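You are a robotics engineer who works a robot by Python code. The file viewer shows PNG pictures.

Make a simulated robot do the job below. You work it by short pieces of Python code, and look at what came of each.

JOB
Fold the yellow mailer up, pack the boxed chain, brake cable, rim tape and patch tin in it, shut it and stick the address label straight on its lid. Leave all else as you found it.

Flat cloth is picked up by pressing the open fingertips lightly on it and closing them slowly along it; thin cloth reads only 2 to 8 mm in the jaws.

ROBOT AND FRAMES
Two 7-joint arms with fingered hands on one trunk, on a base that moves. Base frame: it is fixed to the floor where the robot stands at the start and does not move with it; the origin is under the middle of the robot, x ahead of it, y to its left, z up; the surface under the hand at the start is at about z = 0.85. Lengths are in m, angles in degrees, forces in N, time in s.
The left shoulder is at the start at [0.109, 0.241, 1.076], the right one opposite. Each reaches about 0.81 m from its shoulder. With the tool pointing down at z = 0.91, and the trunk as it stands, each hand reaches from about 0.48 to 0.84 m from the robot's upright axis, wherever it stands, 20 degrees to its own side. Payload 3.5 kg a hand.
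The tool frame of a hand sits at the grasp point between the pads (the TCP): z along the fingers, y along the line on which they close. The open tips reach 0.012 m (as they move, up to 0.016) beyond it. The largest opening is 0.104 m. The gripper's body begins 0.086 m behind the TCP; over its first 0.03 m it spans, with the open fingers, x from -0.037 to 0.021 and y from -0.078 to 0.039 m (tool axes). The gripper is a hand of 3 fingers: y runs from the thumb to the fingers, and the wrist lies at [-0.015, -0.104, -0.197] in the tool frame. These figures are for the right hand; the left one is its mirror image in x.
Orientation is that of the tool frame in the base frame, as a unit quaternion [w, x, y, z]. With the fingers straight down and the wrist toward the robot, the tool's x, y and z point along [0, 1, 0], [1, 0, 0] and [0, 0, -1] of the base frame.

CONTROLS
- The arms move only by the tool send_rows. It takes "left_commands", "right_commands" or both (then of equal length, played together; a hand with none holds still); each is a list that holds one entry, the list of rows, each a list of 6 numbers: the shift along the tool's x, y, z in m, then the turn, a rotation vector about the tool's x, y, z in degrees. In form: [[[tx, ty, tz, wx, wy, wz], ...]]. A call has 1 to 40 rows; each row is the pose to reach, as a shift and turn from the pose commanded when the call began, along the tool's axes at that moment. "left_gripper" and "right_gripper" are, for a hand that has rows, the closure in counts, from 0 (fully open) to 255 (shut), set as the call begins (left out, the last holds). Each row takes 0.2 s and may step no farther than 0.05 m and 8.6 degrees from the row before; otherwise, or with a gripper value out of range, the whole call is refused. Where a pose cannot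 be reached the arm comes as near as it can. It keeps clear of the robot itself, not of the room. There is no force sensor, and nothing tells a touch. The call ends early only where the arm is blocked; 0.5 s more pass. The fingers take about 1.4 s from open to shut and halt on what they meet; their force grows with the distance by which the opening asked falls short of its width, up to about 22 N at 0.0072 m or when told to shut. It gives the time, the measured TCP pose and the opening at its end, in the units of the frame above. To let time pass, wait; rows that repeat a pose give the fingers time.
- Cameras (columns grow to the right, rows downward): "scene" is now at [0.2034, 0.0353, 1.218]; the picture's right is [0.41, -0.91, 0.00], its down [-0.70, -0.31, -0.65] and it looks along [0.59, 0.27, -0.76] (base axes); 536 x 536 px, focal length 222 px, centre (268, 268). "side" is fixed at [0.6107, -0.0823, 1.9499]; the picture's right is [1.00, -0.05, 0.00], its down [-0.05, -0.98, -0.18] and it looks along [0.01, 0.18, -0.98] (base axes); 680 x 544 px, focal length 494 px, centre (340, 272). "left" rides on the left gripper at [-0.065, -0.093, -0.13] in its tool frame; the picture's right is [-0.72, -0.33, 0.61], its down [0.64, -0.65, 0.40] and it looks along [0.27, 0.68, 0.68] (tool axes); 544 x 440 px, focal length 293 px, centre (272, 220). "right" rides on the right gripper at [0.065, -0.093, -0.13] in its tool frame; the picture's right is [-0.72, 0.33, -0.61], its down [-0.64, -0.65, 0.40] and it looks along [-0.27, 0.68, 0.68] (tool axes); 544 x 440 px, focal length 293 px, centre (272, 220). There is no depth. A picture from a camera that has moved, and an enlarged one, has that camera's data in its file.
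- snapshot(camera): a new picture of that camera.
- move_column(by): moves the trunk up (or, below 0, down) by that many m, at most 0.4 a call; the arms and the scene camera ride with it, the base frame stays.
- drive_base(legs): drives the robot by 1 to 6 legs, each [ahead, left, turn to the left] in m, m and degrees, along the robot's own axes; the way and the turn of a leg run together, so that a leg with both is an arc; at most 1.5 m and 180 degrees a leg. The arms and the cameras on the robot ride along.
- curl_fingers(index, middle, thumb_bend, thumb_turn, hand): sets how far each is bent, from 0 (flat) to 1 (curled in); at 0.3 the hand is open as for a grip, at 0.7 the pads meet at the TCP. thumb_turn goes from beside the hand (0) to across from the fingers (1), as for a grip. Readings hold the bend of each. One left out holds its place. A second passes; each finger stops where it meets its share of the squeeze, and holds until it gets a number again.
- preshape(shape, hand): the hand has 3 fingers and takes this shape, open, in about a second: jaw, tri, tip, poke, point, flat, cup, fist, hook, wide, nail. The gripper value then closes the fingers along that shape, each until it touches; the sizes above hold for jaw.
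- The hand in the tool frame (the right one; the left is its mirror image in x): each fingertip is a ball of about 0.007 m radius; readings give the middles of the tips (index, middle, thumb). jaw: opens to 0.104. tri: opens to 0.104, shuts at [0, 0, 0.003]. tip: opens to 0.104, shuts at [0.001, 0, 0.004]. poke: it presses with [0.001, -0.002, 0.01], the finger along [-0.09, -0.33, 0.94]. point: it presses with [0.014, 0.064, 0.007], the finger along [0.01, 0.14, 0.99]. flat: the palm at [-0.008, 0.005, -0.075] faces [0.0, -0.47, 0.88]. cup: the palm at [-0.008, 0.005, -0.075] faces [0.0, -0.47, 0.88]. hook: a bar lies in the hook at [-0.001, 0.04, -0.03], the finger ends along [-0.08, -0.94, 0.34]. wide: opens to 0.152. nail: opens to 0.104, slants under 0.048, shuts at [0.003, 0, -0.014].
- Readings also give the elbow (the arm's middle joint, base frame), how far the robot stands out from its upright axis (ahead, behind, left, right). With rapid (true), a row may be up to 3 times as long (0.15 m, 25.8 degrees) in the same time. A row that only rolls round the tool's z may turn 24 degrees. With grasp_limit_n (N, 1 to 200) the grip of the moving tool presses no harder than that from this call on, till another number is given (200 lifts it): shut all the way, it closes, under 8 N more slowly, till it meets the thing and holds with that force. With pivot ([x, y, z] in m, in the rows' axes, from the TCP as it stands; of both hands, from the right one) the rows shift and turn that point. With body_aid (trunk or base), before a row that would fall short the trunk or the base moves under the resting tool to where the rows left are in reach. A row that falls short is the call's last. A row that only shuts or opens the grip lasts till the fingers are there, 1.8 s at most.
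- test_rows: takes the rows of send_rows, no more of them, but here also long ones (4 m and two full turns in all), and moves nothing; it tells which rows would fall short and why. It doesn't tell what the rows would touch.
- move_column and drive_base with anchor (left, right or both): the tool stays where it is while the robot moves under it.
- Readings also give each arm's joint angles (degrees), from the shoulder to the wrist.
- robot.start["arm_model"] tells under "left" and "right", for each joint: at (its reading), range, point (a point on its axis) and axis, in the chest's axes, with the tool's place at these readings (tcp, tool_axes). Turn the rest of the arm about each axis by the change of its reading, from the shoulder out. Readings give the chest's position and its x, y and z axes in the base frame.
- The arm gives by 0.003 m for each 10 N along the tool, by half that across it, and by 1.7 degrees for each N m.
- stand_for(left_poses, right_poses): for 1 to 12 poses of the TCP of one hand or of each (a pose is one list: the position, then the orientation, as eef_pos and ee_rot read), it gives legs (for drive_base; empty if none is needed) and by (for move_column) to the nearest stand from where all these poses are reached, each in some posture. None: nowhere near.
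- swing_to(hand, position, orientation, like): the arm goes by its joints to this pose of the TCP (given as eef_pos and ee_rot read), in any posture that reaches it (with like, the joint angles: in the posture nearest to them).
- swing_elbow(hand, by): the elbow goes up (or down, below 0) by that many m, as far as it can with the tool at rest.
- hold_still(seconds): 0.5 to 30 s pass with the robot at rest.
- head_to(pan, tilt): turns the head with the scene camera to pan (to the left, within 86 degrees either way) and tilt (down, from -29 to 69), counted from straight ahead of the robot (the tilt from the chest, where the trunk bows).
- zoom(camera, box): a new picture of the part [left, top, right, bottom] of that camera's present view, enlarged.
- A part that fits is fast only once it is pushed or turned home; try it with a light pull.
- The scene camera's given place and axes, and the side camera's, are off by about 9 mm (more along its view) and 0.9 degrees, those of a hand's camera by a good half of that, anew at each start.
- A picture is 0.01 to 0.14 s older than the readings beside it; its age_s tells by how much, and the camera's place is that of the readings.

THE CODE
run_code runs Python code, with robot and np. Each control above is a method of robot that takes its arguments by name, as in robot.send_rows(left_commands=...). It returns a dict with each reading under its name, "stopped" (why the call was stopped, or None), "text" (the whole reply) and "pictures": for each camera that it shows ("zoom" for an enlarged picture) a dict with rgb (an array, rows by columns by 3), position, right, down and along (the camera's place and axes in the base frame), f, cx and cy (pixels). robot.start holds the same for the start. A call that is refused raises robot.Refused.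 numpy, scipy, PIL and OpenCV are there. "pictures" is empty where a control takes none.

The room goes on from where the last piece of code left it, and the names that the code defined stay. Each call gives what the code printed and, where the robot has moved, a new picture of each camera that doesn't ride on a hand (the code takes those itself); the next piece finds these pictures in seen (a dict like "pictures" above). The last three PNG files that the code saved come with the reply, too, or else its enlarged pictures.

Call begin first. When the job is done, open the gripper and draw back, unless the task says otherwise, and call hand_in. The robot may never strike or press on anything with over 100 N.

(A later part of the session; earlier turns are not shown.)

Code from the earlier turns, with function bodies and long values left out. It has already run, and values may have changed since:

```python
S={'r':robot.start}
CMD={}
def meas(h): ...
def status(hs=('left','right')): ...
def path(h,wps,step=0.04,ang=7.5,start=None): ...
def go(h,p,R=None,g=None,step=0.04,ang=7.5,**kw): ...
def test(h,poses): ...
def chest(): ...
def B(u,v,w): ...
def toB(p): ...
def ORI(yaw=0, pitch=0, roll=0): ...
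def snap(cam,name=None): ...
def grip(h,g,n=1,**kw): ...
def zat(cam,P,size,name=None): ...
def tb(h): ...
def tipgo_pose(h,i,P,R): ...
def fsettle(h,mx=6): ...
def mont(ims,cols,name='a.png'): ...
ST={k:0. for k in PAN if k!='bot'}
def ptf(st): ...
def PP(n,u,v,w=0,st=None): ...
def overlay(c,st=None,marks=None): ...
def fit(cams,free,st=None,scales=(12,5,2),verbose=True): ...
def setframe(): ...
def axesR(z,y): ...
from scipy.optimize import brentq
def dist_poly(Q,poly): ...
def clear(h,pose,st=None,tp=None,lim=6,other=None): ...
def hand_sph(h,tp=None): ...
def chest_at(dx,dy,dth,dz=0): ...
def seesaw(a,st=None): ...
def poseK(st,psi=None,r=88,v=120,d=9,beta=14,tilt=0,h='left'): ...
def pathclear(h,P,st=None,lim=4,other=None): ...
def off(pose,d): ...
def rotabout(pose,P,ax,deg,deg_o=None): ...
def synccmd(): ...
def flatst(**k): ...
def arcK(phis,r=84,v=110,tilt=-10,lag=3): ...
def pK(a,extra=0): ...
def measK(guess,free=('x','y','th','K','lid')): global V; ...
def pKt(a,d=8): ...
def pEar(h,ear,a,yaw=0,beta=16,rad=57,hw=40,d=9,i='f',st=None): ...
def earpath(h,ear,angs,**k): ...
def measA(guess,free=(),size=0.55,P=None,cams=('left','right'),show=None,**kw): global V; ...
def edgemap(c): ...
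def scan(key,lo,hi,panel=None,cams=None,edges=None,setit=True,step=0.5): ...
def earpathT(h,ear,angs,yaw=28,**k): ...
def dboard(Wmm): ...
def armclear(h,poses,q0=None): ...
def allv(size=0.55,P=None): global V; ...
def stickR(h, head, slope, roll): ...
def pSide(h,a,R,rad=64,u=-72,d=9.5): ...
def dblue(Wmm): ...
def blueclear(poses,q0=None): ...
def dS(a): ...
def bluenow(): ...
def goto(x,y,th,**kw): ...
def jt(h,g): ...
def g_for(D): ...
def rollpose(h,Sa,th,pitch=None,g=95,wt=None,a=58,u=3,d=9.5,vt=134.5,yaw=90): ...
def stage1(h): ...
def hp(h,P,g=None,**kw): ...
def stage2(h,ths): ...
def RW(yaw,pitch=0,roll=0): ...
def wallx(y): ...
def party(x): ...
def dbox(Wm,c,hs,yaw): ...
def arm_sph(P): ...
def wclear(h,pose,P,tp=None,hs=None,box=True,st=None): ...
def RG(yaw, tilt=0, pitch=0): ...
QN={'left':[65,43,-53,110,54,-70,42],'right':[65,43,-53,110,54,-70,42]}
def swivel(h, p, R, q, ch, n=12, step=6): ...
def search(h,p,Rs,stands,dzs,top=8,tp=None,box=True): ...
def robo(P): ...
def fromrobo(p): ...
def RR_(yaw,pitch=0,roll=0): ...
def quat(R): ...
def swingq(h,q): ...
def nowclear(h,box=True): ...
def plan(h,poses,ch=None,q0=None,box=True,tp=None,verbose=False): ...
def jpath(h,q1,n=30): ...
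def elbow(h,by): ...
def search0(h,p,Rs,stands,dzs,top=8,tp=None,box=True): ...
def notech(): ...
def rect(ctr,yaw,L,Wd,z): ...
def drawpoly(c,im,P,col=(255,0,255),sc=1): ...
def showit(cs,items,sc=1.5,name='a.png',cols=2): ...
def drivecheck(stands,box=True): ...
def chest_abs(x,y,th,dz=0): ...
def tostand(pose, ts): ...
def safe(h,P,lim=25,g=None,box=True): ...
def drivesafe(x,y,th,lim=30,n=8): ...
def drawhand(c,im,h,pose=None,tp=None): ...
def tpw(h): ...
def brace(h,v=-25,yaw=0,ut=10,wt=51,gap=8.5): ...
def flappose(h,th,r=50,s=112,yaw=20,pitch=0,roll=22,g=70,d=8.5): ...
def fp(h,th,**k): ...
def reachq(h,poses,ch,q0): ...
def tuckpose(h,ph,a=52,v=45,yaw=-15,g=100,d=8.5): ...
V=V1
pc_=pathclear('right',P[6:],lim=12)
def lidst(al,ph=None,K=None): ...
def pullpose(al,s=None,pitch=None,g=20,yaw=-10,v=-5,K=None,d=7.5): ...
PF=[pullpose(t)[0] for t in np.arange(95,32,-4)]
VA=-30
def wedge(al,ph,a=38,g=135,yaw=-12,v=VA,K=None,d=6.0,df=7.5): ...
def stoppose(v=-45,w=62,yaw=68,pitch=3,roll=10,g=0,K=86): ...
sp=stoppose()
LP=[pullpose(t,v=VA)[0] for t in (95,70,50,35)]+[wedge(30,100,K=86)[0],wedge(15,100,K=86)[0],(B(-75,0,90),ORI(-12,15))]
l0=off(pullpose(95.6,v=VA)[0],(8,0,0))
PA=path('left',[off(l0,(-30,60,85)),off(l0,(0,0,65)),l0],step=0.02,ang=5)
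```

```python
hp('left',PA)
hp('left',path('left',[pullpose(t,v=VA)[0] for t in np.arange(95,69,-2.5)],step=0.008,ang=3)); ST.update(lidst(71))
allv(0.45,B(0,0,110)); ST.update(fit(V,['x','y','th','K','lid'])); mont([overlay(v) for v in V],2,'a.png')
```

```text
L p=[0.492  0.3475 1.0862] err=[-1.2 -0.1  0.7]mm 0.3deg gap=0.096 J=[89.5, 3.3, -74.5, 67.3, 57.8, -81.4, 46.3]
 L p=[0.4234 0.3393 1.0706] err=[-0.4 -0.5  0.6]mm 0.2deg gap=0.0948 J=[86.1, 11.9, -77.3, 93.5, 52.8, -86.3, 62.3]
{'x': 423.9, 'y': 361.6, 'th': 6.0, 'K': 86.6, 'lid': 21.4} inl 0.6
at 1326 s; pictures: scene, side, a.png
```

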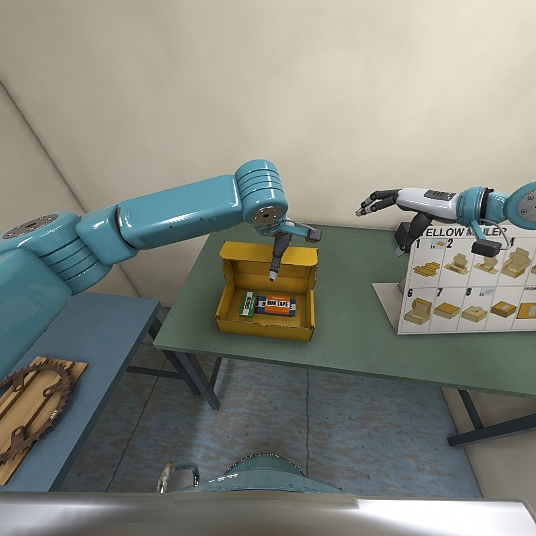

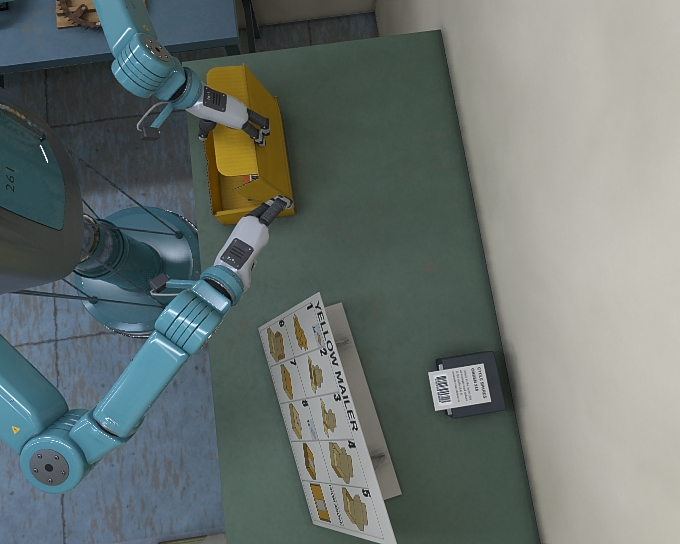

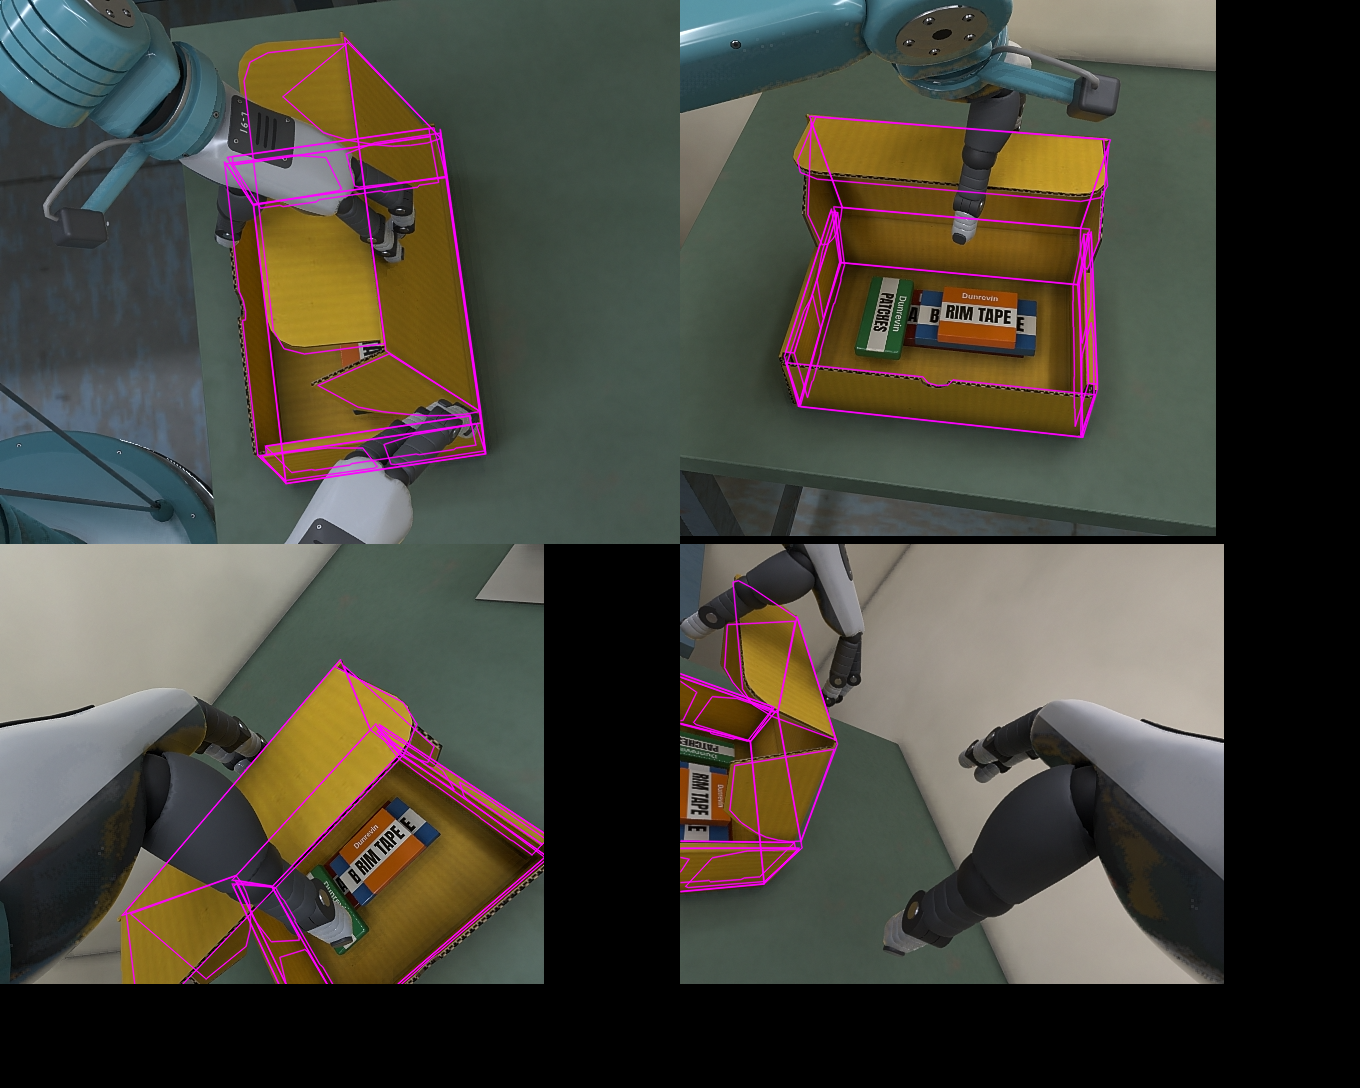

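```python
setframe()
hp('left',path('left',[pullpose(t,v=VA)[0] for t in np.arange(68,47,-2.5)],step=0.008,ang=3)); ST.update(lidst(48))
allv(0.4,B(0,0,90)); ST.update(fit(V,['x','y','th','K','lid'])); mont([v['rgb'] for v in V]+[zat('scene',B(20,115,85),0.16),zat('right',B(20,-115,85),0.16)],2,'a.png')
```

```text
L p=[0.3817 0.3333 1.0397] err=[ 1.4 -1.2  1.9]mm 0.4deg gap=0.0966 J=[81.4, 15.1, -80.6, 106.7, 45.0, -88.4, 71.4]
{'x': 423.5, 'y': 362.8, 'th': 5.6, 'K': 90.9, 'lid': 39.1} inl 0.56
at 1329 s; pictures: scene, side, a.png
```

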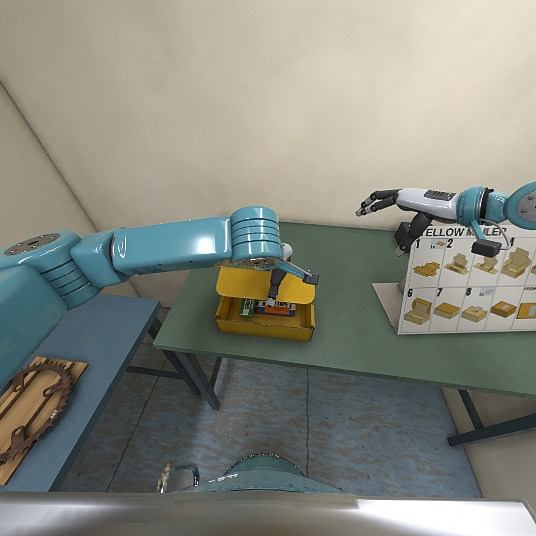

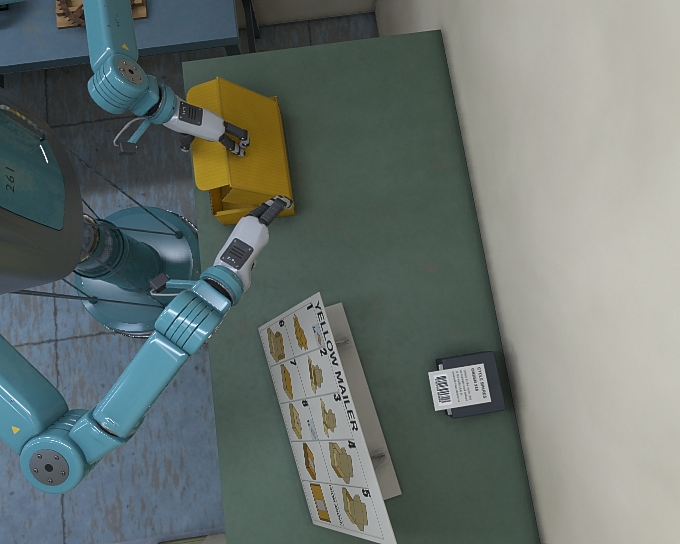

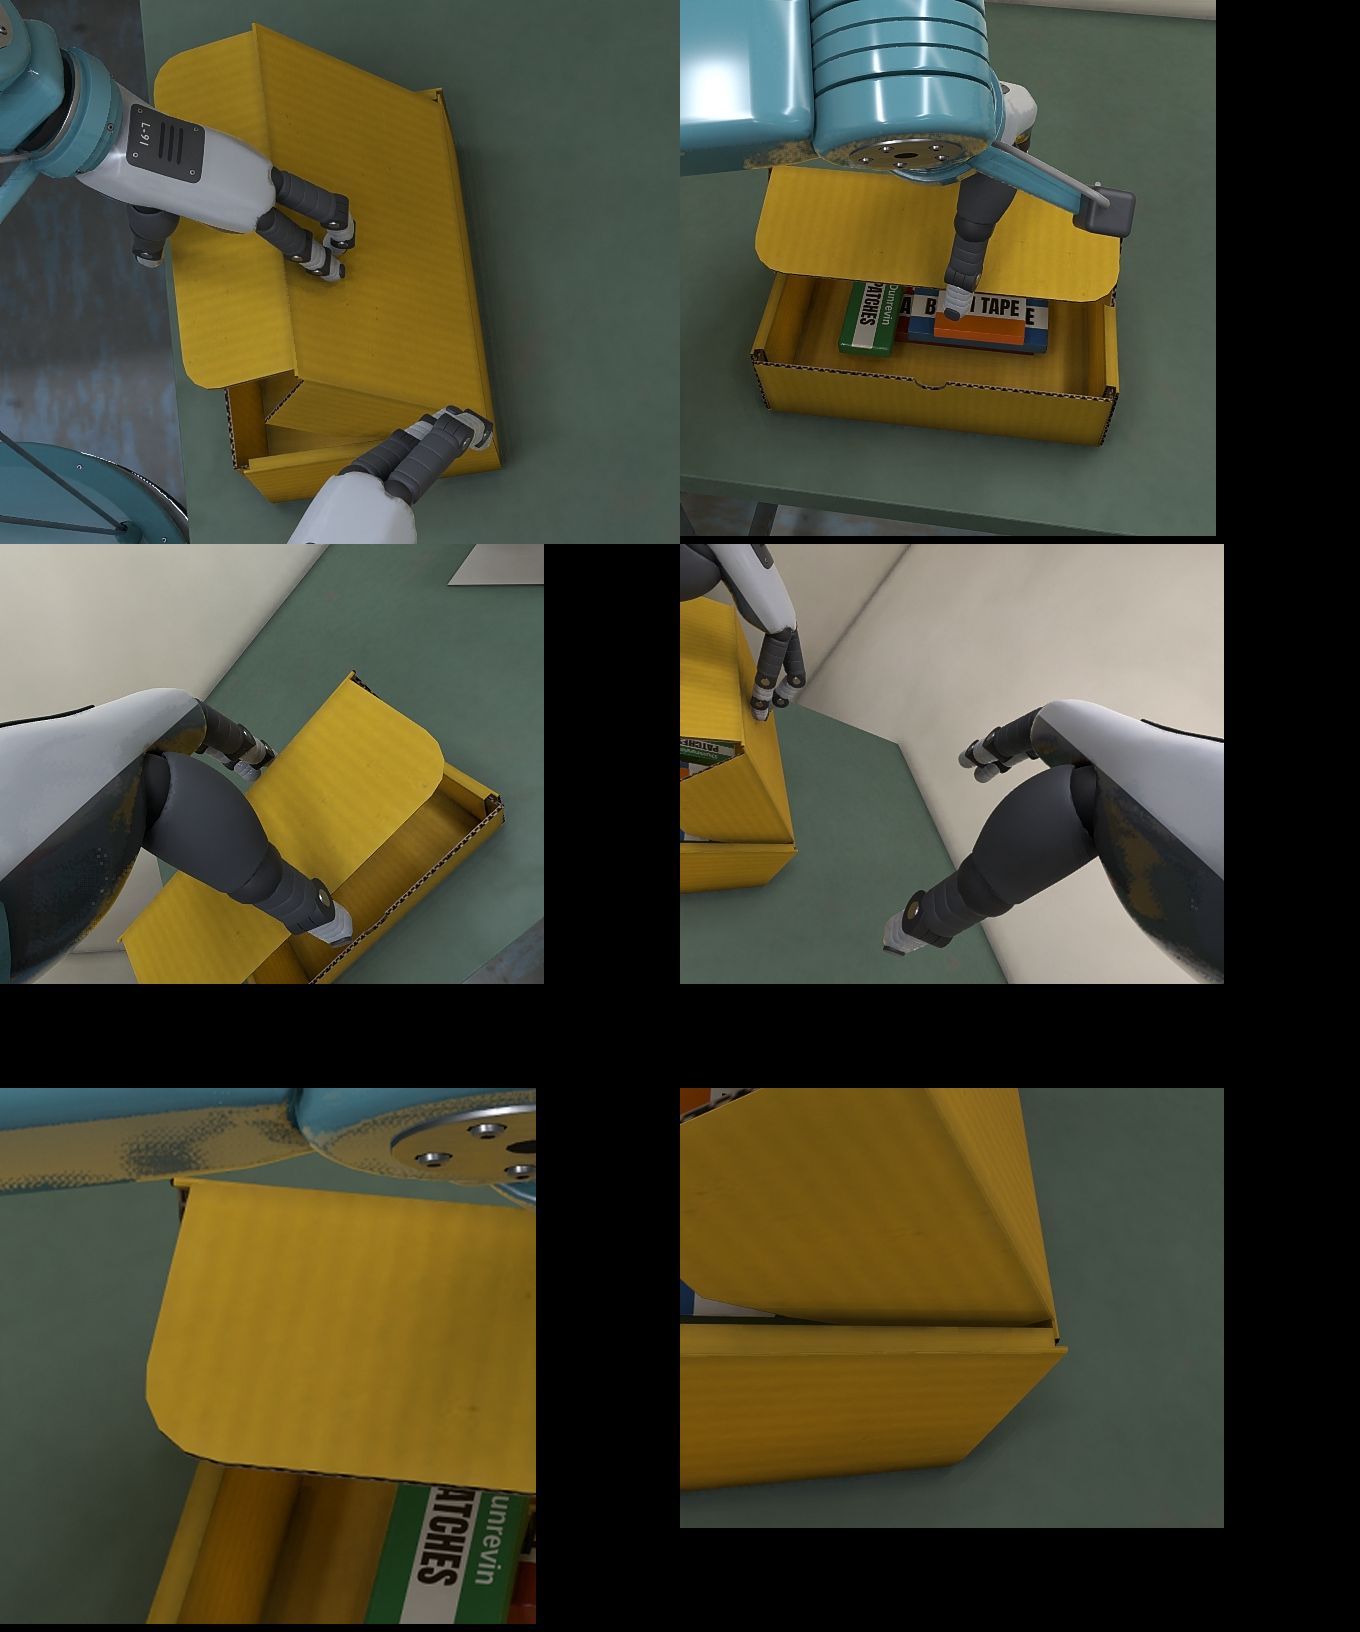

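```python
setframe(); print(ST)
hp('left',path('left',[pullpose(t,v=VA)[0] for t in np.arange(46,35,-2.5)],step=0.008,ang=3)); ST.update(lidst(37.5))
sp=stoppose(roll=18,K=90)
P=path('right',[off(sp,(10,-25,120)),off(sp,(12,0,50)),off(sp,(12,0,0))],step=0.02,ang=5)
pc_=pathclear('right',P,lim=12,other=meas('left')); print(pc_,plan('right',P),test('right',P)); assert min(list(pc_.values())+[99])>5
hp('right',P); print(tb('right'))
allv(0.4,B(0,0,90)); ST.update(fit(V,['x','y','th','K','lid'])); scan('tuck',50,90); mont([overlay(v) for v in V],2,'a.png')
```

```text
{'F': 87.5, 'K': 90.91219293020859, 'lid': 39.05133488361925, 'tuck': 69.5, 'eFL': 90, 'eKL': 90, 'SL': 90, 'spL': 90, 'IL': 90, 'dL': 95.0, 'eFR': 88.5, 'eKR': 88.5, 'SR': 90, 'spR': 90, 'IR': 90, 'dR': 92.0, 'x': 423.5443779441014, 'y': 362.8461099217143, 'th': 5.601288533973671, 'pit': 0, 'rol': -0.16242143731731523, 'z': 852}
 L p=[0.3587 0.3333 1.0162] err=[ 1.  -0.5  1.1]mm 0.3deg gap=0.0965 J=[78.1, 17.2, -83.1, 113.0, 39.8, -88.5, 75.3]
{} ({'board': 59, 'wall': 336, 'part': 446, 'disp': 308, 'table': 119, 'box': 12}, np.float64(0.1), array([ 69.,  13., -54.,  30.,  95., -70., -54.]), array([0.3 , 0.05, 1.15])) every row is in reach
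right fingertips at the last pose, as now bent (base frame): [[0.53, 0.328, 0.915], [0.545, 0.324, 0.909], [0.5, 0.214, 0.909]]
 R p=[0.5175 0.2704 0.915 ] err=[-2.1  0.   1.8]mm 0.2deg gap=0.0981 J=[67.2, 13.7, -51.4, 33.5, 92.7, -70.8, -52.3]
[[ 101.5  -44.8   67.5]
 [ 116.3  -50.1   61.4]
 [  61.  -155.    59.7]]
{'x': 424.0, 'y': 361.9, 'th': 5.6, 'K': 92.1, 'lid': 50.2} inl 0.57
tuck = 62.5 per cam [(63.0, 0.05), (70.5, 0.05), (60.0, 0.04), (50.0, 0.0)]
at 1334 s; pictures: scene, side, a.png
```

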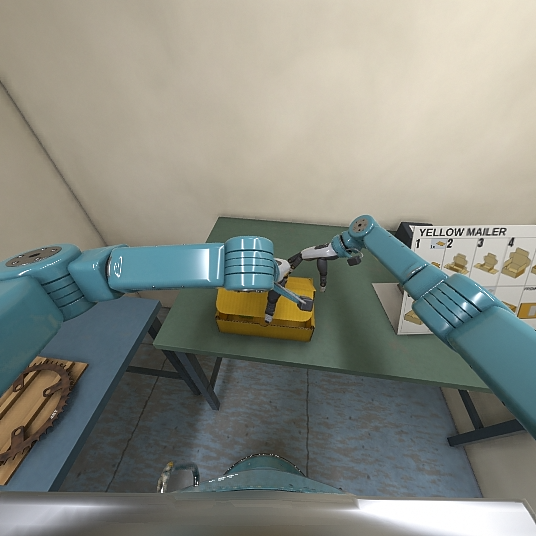

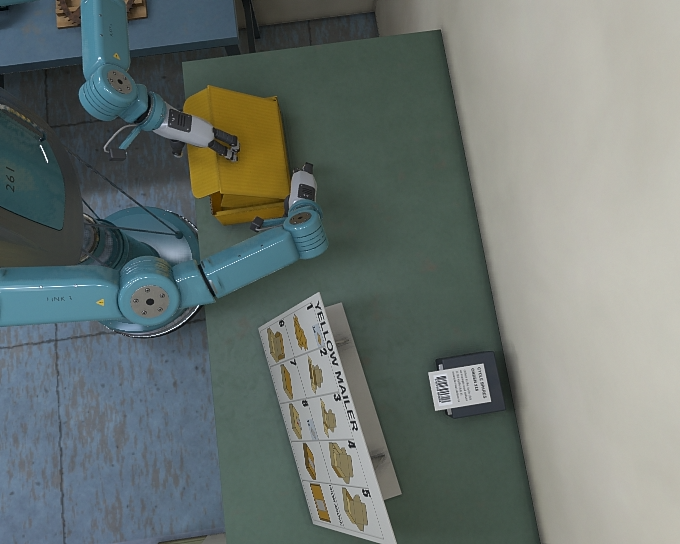

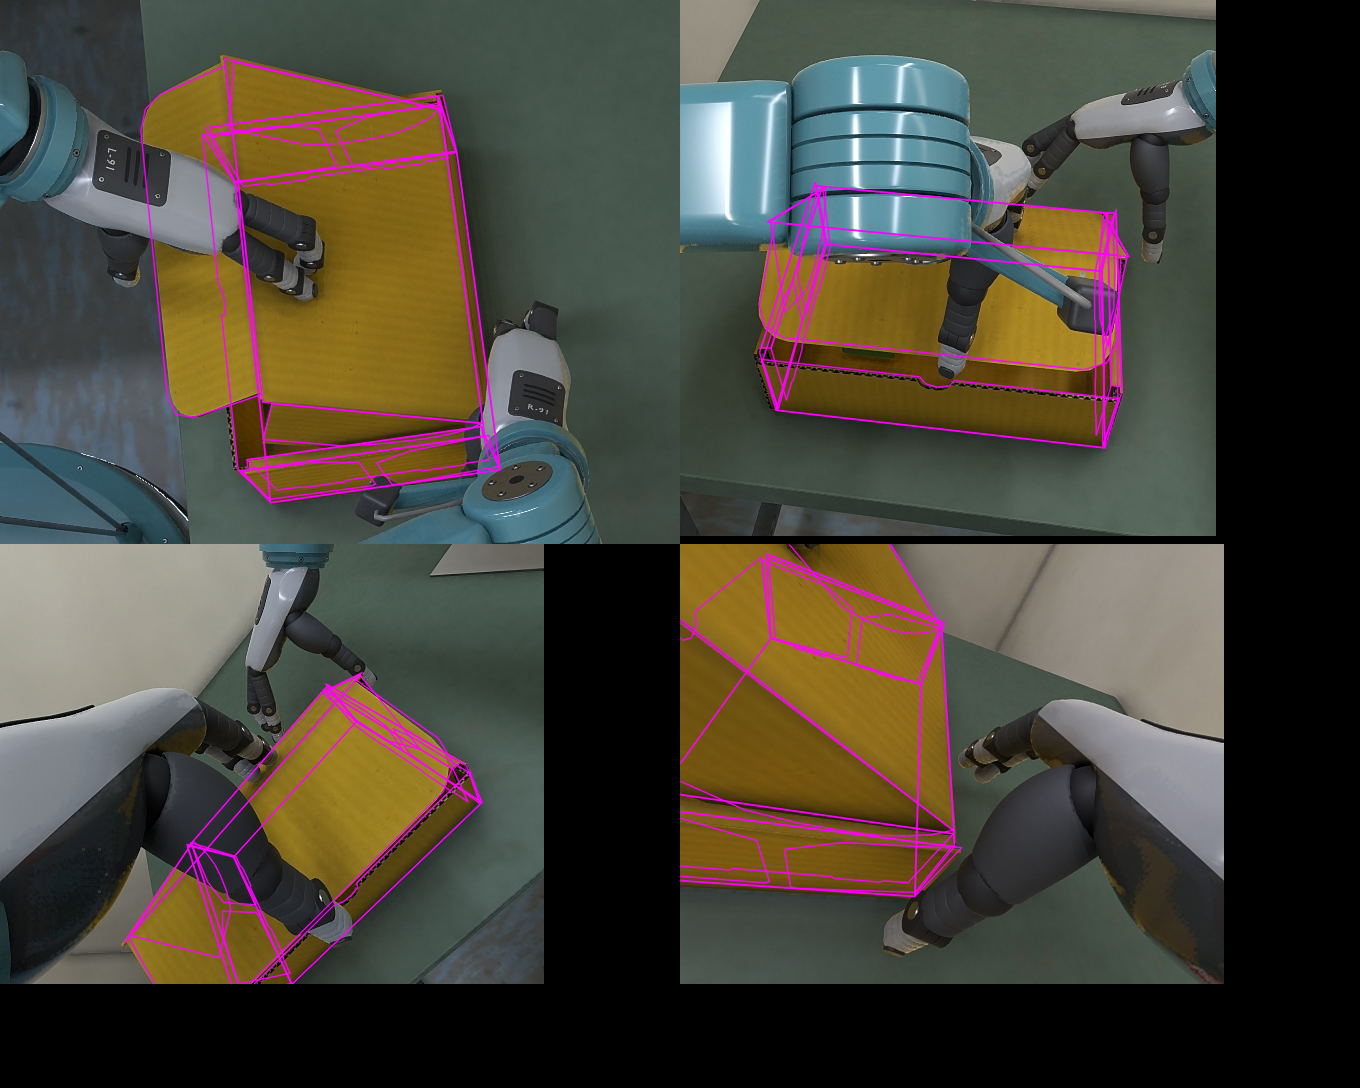

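```python
ST['tuck']=69; setframe()
go('right',*off(stoppose(roll=18,K=90),(0.5,0,-1)),step=0.003); print(tb('right'))
w0,s2,pt0,s0=wedge(37,60,K=91); print(pt0,s0)
for g_,f_ in ((50,.25),(80,.5),(108,.75),(135,1)):
    pose,_=pullpose(37,s=125+(s0-125)*f_,pitch=pt0*f_,g=g_,yaw=-10-2*f_,v=VA-9*f_,K=91)
    hp('left',path('left',[pose],step=0.003,ang=2),g=g_,quiet=True); fsettle('left'); print(g_,tb('left').ravel())
hp('left',path('left',[w0],step=0.003,ang=2)); print(tb('left').ravel(),S['r']['left_fingertips'],jt('left',135))
allv(0.4,B(0,0,90)); ST.update(fit(V,['x','y','th','K','lid','tuck'])); mont([overlay(v) for v in V],2,'a.png')
```

```text
R p=[0.5081 0.2677 0.9128] err=[-0.6 -0.6  0.6]mm 0.1deg gap=0.0981 J=[64.3, 17.1, -51.7, 42.2, 91.8, -69.8, -47.8]
[[  91.3  -45.6   65.2]
 [ 106.1  -50.8   59.1]
 [  51.2 -155.9   57.6]]
1.2 132
50 [ -17.2  -40.8  163.4  -13.   -24.8  164.9 -105.4  -18.7  165.1]
80 [ -15.4  -42.8  163.8   -8.9  -26.3  165.7 -101.2  -19.3  165.1]
108 [-10.3 -47.  165.1  -3.7 -30.5 167.  -95.9 -22.8 166.4]
135 [ -7.8 -48.6 165.6  -3.  -33.2 168.7 -93.3 -25.  166. ]
 L p=[0.3764 0.3212 1.0208] err=[-0.9  0.3  0.1]mm 0.5deg gap=0.0851 J=[79.8, 14.8, -83.8, 108.3, 39.9, -85.5, 73.0]
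[ -9.9 -51.5 164.5  -3.1 -34.8 168.2 -93.3 -26.6 165.5] [[-0.0066, 0.0436, 0.0074], [0.0111, 0.0469, 0.0039], [0.0002, -0.0431, 0.0042]] [[-0.006   0.032   0.004 ]
 [ 0.011   0.032   0.004 ]
 [ 0.     -0.0325  0.003 ]]
{'x': 423.4, 'y': 362.0, 'th': 5.6, 'K': 91.5, 'lid': 49.2, 'tuck': 65.1} inl 0.53
at 1343 s; pictures: scene, side, a.png
```

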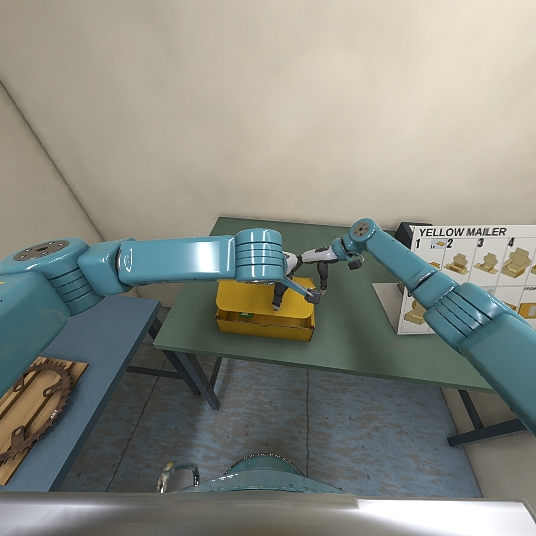

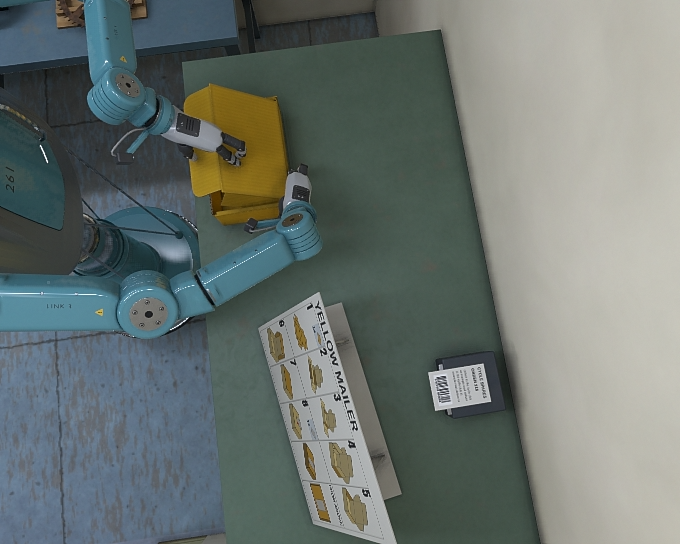

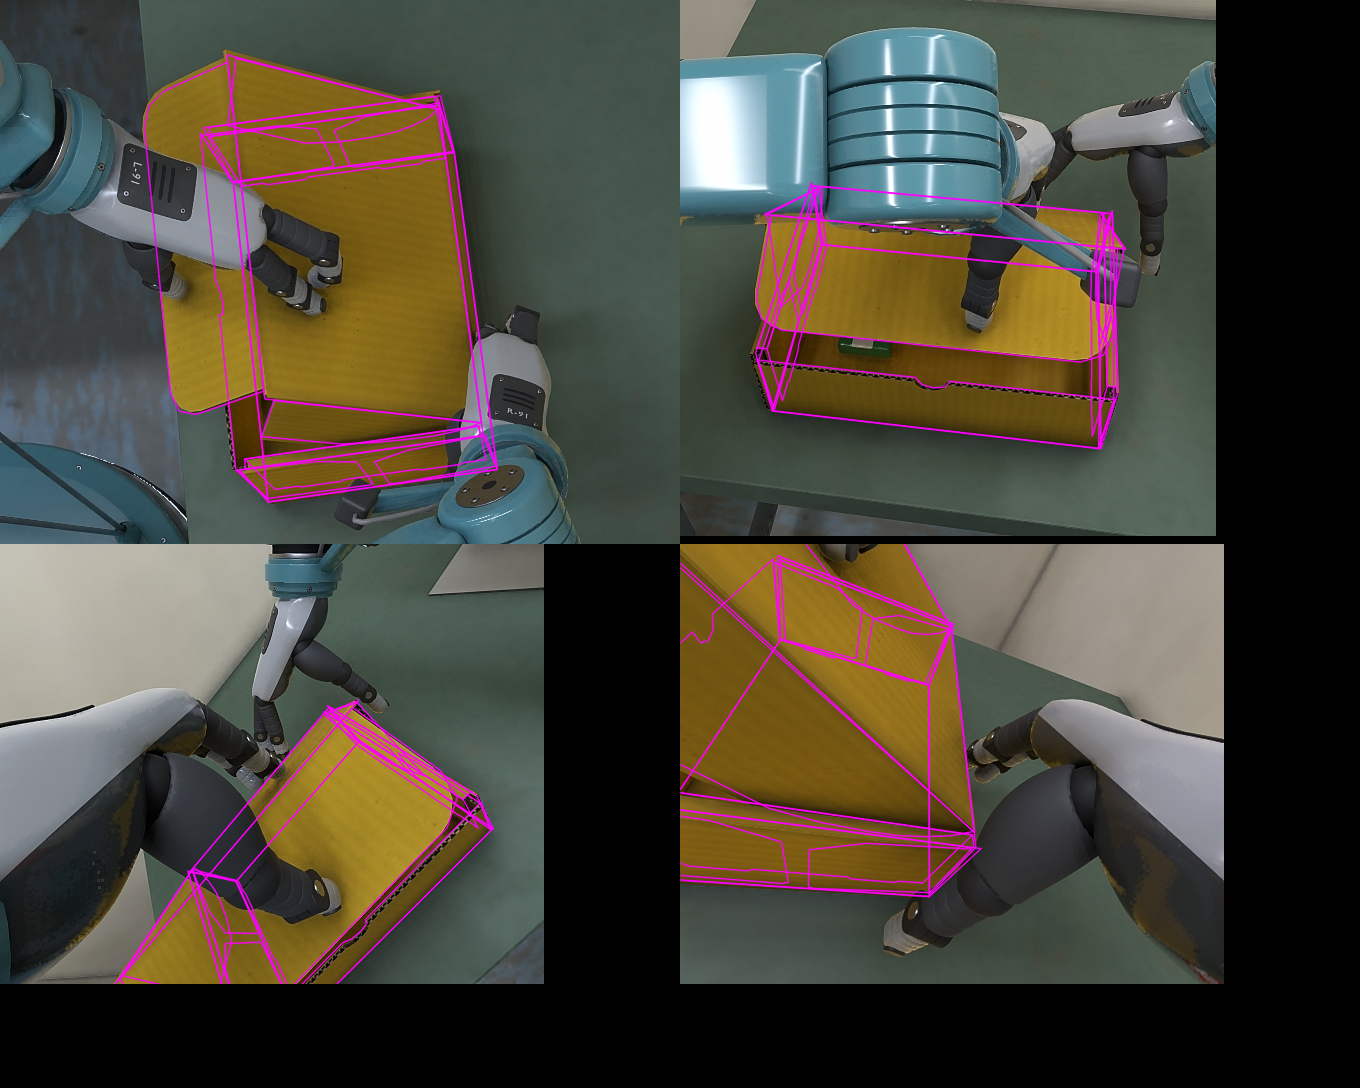

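```python
grip('left',74,3); fsettle('left'); print(S['r']['left_fingertips'],S['r']['left_bend'],tb('left').ravel())
def wedge(al,ph,a=38,yaw=-8,v=VA,K=90,d=6.0,df=7.5,T=None):
    s2=lidst(al,ph,K); T=np.array(S['r']['left_fingertips']) if T is None else T; Pt=PP('tuck',320.4+a,v,-d,s2); Rl,tl=ptf(s2)['lid']
    def f(pt):
        pose=tipgo_pose('left',T[2],Pt,ORI(yaw,pt)); loc=((T[:2]@pose[1].T+pose[0])*1000-tl)@Rl; return loc[:,2].max()+df,pose,loc
    pt=brentq(lambda x:f(x)[0],-30,80); _,pose,loc=f(pt)
    return pose,s2,round(pt,1),round(loc[:,0].mean()-162)
TL_=np.array(S['r']['left_fingertips'])
for al,ph in ((38,60),(36,70),(33,85),(30,100),(30,105),(24,105),(17,105)):
    pose,s2,pt,s_=wedge(al,ph); print(al,ph,pt,s_,toB(pose[0]).round(0),'tip',toB(PP('tuck',392,0,0,s2)).round(0),clear('left',pose,s2,lim=8,other=meas('right')))
print(toB(CMD['left'][0]))
```

```text
[[-0.0066, 0.0436, 0.0074], [0.0111, 0.0469, 0.0039], [0.0002, -0.0431, 0.0042]] [0.38, 0.39, 0.39, 0.99] [ -9.9 -51.6 164.6  -3.1 -34.9 168.3 -93.3 -26.7 165.6]
38 60 -9.5 105 [-37. -35. 167.] tip [-109.    1.  152.] {'idx3-lid': -1.8, 'mid3-lid': 4.4, 'th3-tuck': -3.3}
36 70 -4.8 101 [-38. -36. 159.] tip [-105.    1.  134.] {'idx3-lid': -1.8, 'mid3-lid': 4.4, 'th3-tuck': -3.3}
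33 85 1.0 94 [-36. -36. 146.] tip [-94.   1. 111.] {'idx3-lid': -1.8, 'mid3-lid': 4.3, 'th3-tuck': -3.3}
30 100 4.8 85 [-31. -36. 134.] tip [-79.   0.  93.] {'idx3-lid': -1.8, 'mid3-lid': 4.2, 'th3-tuck': -3.3}
30 105 4.7 81 [-28. -36. 133.] tip [-73.   0.  91.] {'idx3-lid': -1.8, 'mid3-lid': 4.2, 'th2-tuck': 7.4, 'th3-tuck': -3.3}
24 105 10.5 81 [-33. -35. 121.] tip [-73.   0.  75.] {'idx3-lid': -1.8, 'mid3-lid': 4.0, 'th2-tuck': 7.3, 'th3-tuck': -3.3}
17 105 17.4 81 [-37. -35. 107.] tip [-72.   0.  56.] {'th3-F': 7.2, 'idx3-lid': -1.8, 'mid3-lid': 3.7, 'th2-tuck': 7.3, 'th3-tuck': -3.3}
[-50.5167 -36.268  170.7484]
at 1345 s; pictures: scene, side
```

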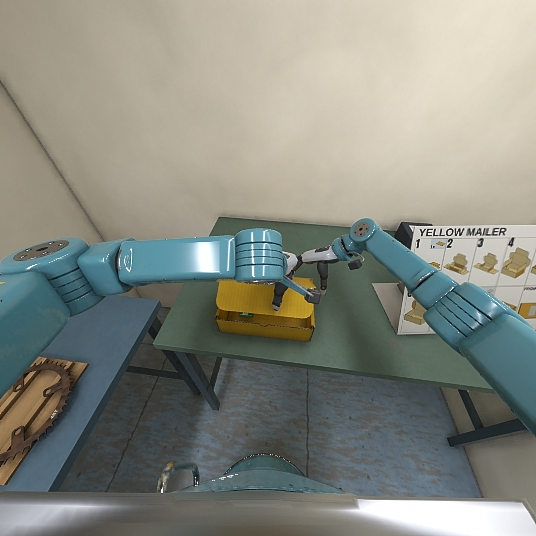

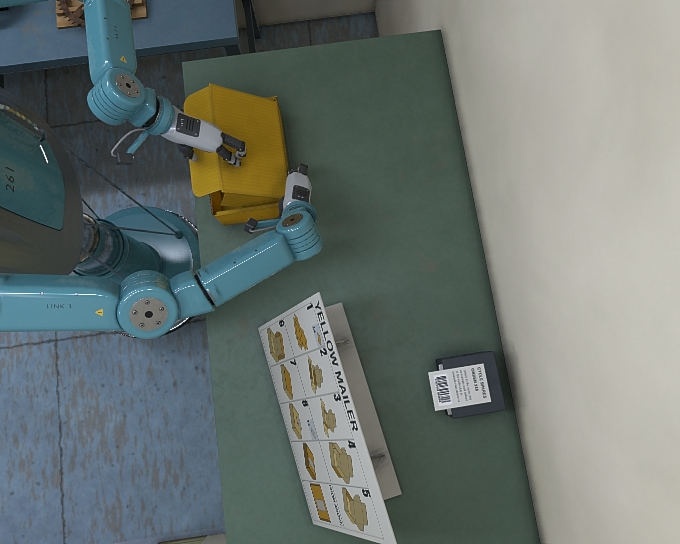

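```python
W=[wedge(al,ph,a=41)[0] for al,ph in ((37.5,66),(35,76),(33,86),(31,96),(30,103))]
hp('left',path('left',W,step=0.004,ang=2.5)); print(tb('left').ravel(),tb('right')[0]); status(['right'])
ST.update(lidst(30,100,90))
V=[zat('side',B(-40,0,90),0.33),zat('scene',B(-60,0,90),0.33),snap('left'),snap('right')]
ST.update(fit(V,['x','y','th','K','lid'])); scan('tuck',80,120); print(toB(PP('tuck',392,0,0)),toB(PP('F',-160,0,0)))
mont([v['rgb'] for v in V[:3]]+[overlay(v) for v in V[:3]],3,'b.png'); mont([V[0]['rgb'],overlay(V[0]),V[1]['rgb'],overlay(V[1]),V[2]['rgb'],overlay(V[2])],2,'a.png')
```

```text
L p=[0.3949 0.3235 0.9828] err=[-2.  -0.1  0.5]mm 0.2deg gap=0.0837 J=[74.9, 14.4, -87.9, 105.6, 27.8, -82.2, 78.2]
[  9.1 -47.1 131.2  14.8 -31.4 134.3 -77.6 -28.7 123.9] [ 90.4 -46.2  65.4]
 R p=[0.5078 0.2674 0.9133] err=[-0.9 -0.9  1.1]mm 0.2deg gap=0.0959 J=[65.1, 17.7, -54.5, 42.2, 94.4, -68.8, -47.8]
{'x': 426.2, 'y': 363.9, 'th': 5.8, 'K': 91.6, 'lid': 58.5} inl 0.54
tuck = 88.5 per cam [(96.0, 0.12), (80.0, 0.12), (88.5, 0.16), (118.0, 0.0)]
[-91.4233   1.8365  98.7033] [-83.9094   1.7967  78.9264]
at 1348 s; pictures: scene, side, a.png
```

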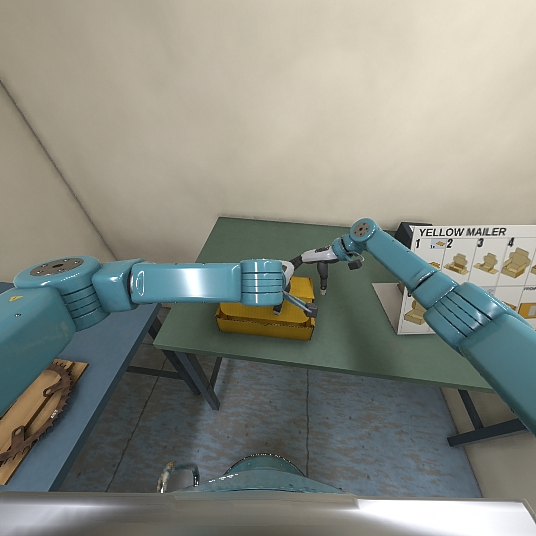

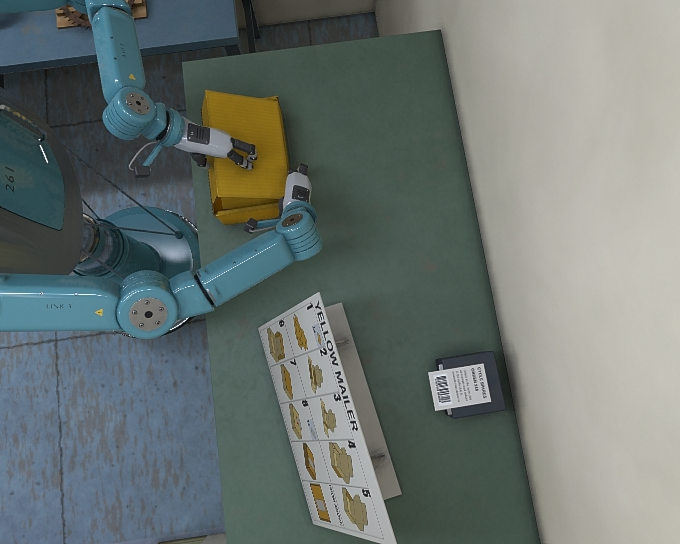

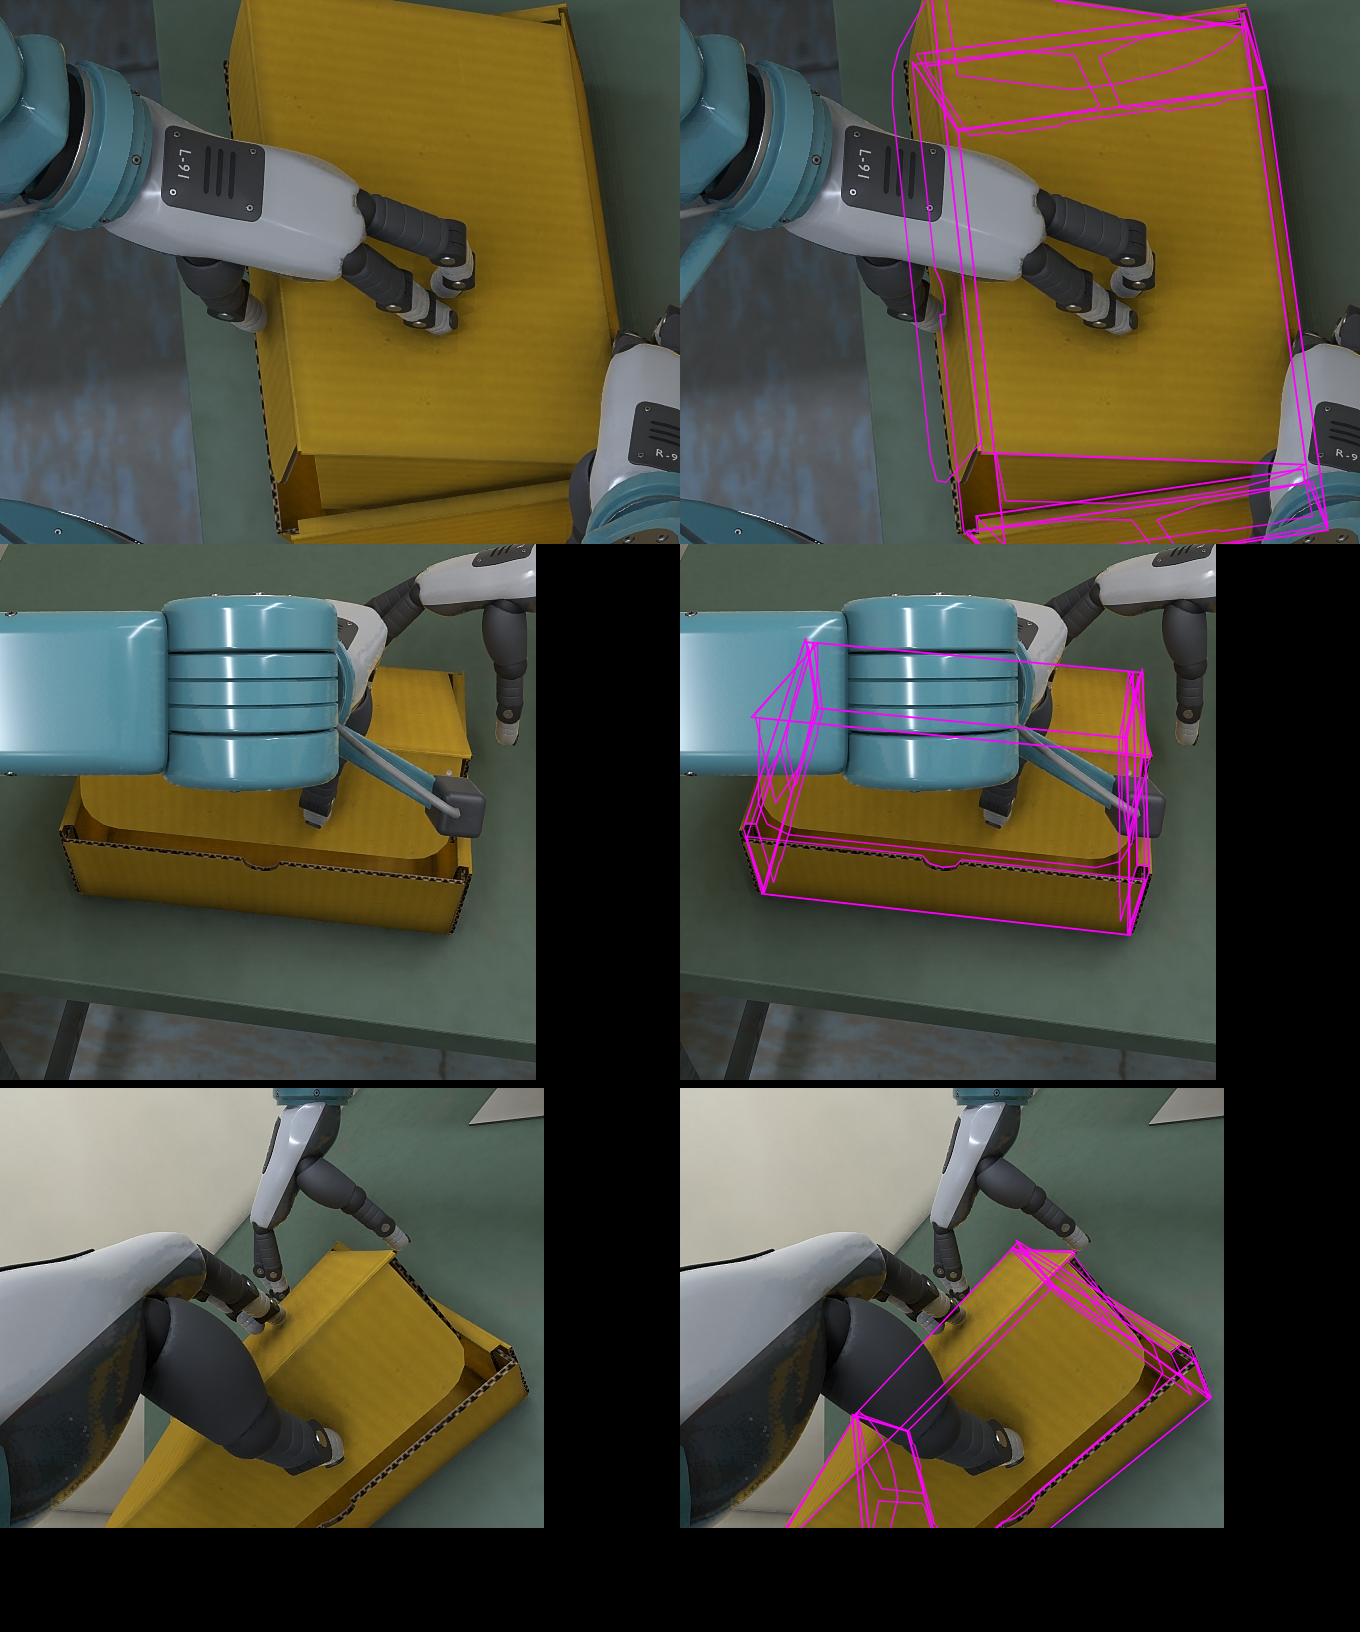

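```python
ST['tuck']=101; print(toB(PP('tuck',392,0,0)),toB(PP('F',-160,0,0)))
mont([overlay(v) for v in V[:3]],2,'a.png')
```

```text
[-77.3073   1.8483  92.0868] [-83.9094   1.7967  78.9264]
at 1348 s; pictures: a.png
```

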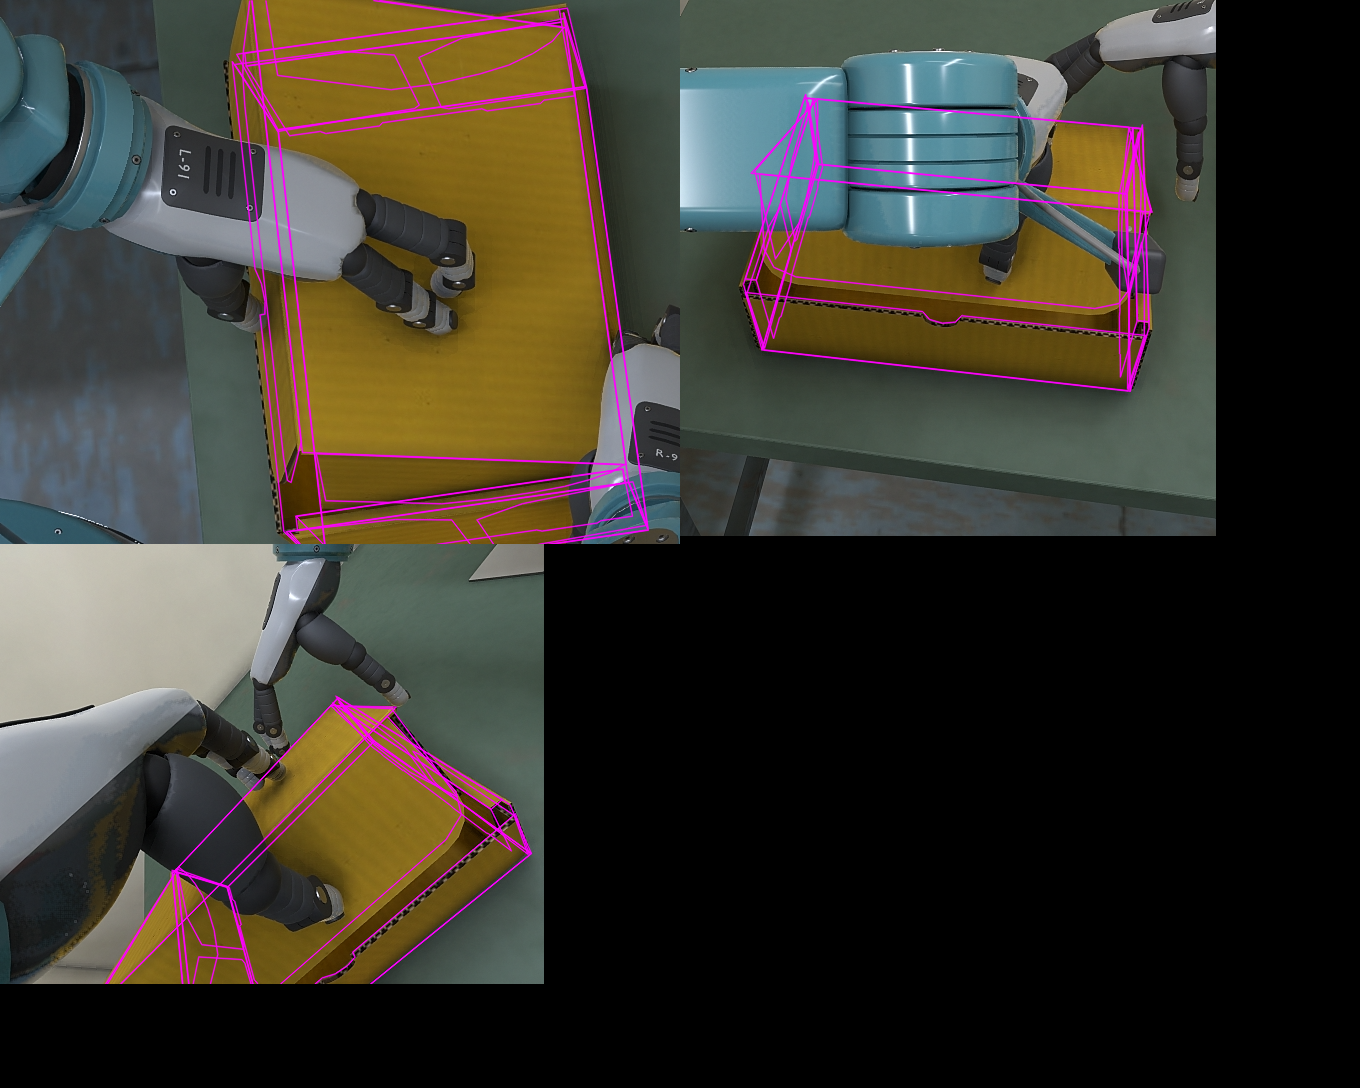

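```python
ST.update(x=423.4,y=362.0,th=5.6)
W=[wedge(al,ph,a=41)[0] for al,ph in ((27,104),(24,104),(21,104),(18,103))]
hp('left',path('left',W,step=0.005,ang=2.5)); print(tb('left').ravel())
c1=snap('left'); c2=snap('scene')
TL_=np.array(S['r']['left_fingertips'])
def lidpose(al,s,pitch,yaw=-8,v=VA-10,K=90,d=7.5,T=None):
    s2=lidst(al,K=K); R=ORI(yaw,pitch); T=np.array(S['r']['left_fingertips']) if T is None else T; nrm=ptf(s2)['lid'][0][:,2]
    pose=tipgo_pose('left',(T[0]+T[1])/2,PP('lid',162+s,v,-d,s2),R); lead=abs((R@(T[1]-T[0]))@nrm)/2
    return (pose[0]-nrm*lead,R)
print(wedge(18,103,a=41)[2:])
hp('left',path('left',[lidpose(17.5,95,10),lidpose(17,106,3)],step=0.005,ang=3)); print(tb('left').ravel())
V=[zat('side',B(-40,0,90),0.33),zat('scene',B(-60,0,90),0.33),snap('left'),snap('right')]
mont([c1,c2]+V,2,'a.png')
```

```text
L p=[0.3908 0.3232 0.958 ] err=[-1.4  0.4  0.8]mm 0.3deg gap=0.0825 J=[70.2, 16.0, -94.9, 109.8, 8.5, -81.2, 86.9]
[  3.6 -46.5 114.4   8.1 -30.3 117.8 -79.1 -28.8  90.4]
(18.6, 82)
 L p=[0.3693 0.3193 0.9771] err=[ 0.9 -0.5  2.5]mm 0.6deg gap=0.0738 J=[74.4, 14.2, -88.4, 108.7, 30.1, -85.6, 79.9]
[ -14.8  -50.5  127.2  -11.5  -32.6  126.3 -102.6  -31.2  121. ]
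at 1354 s; pictures: scene, side, a.png
```

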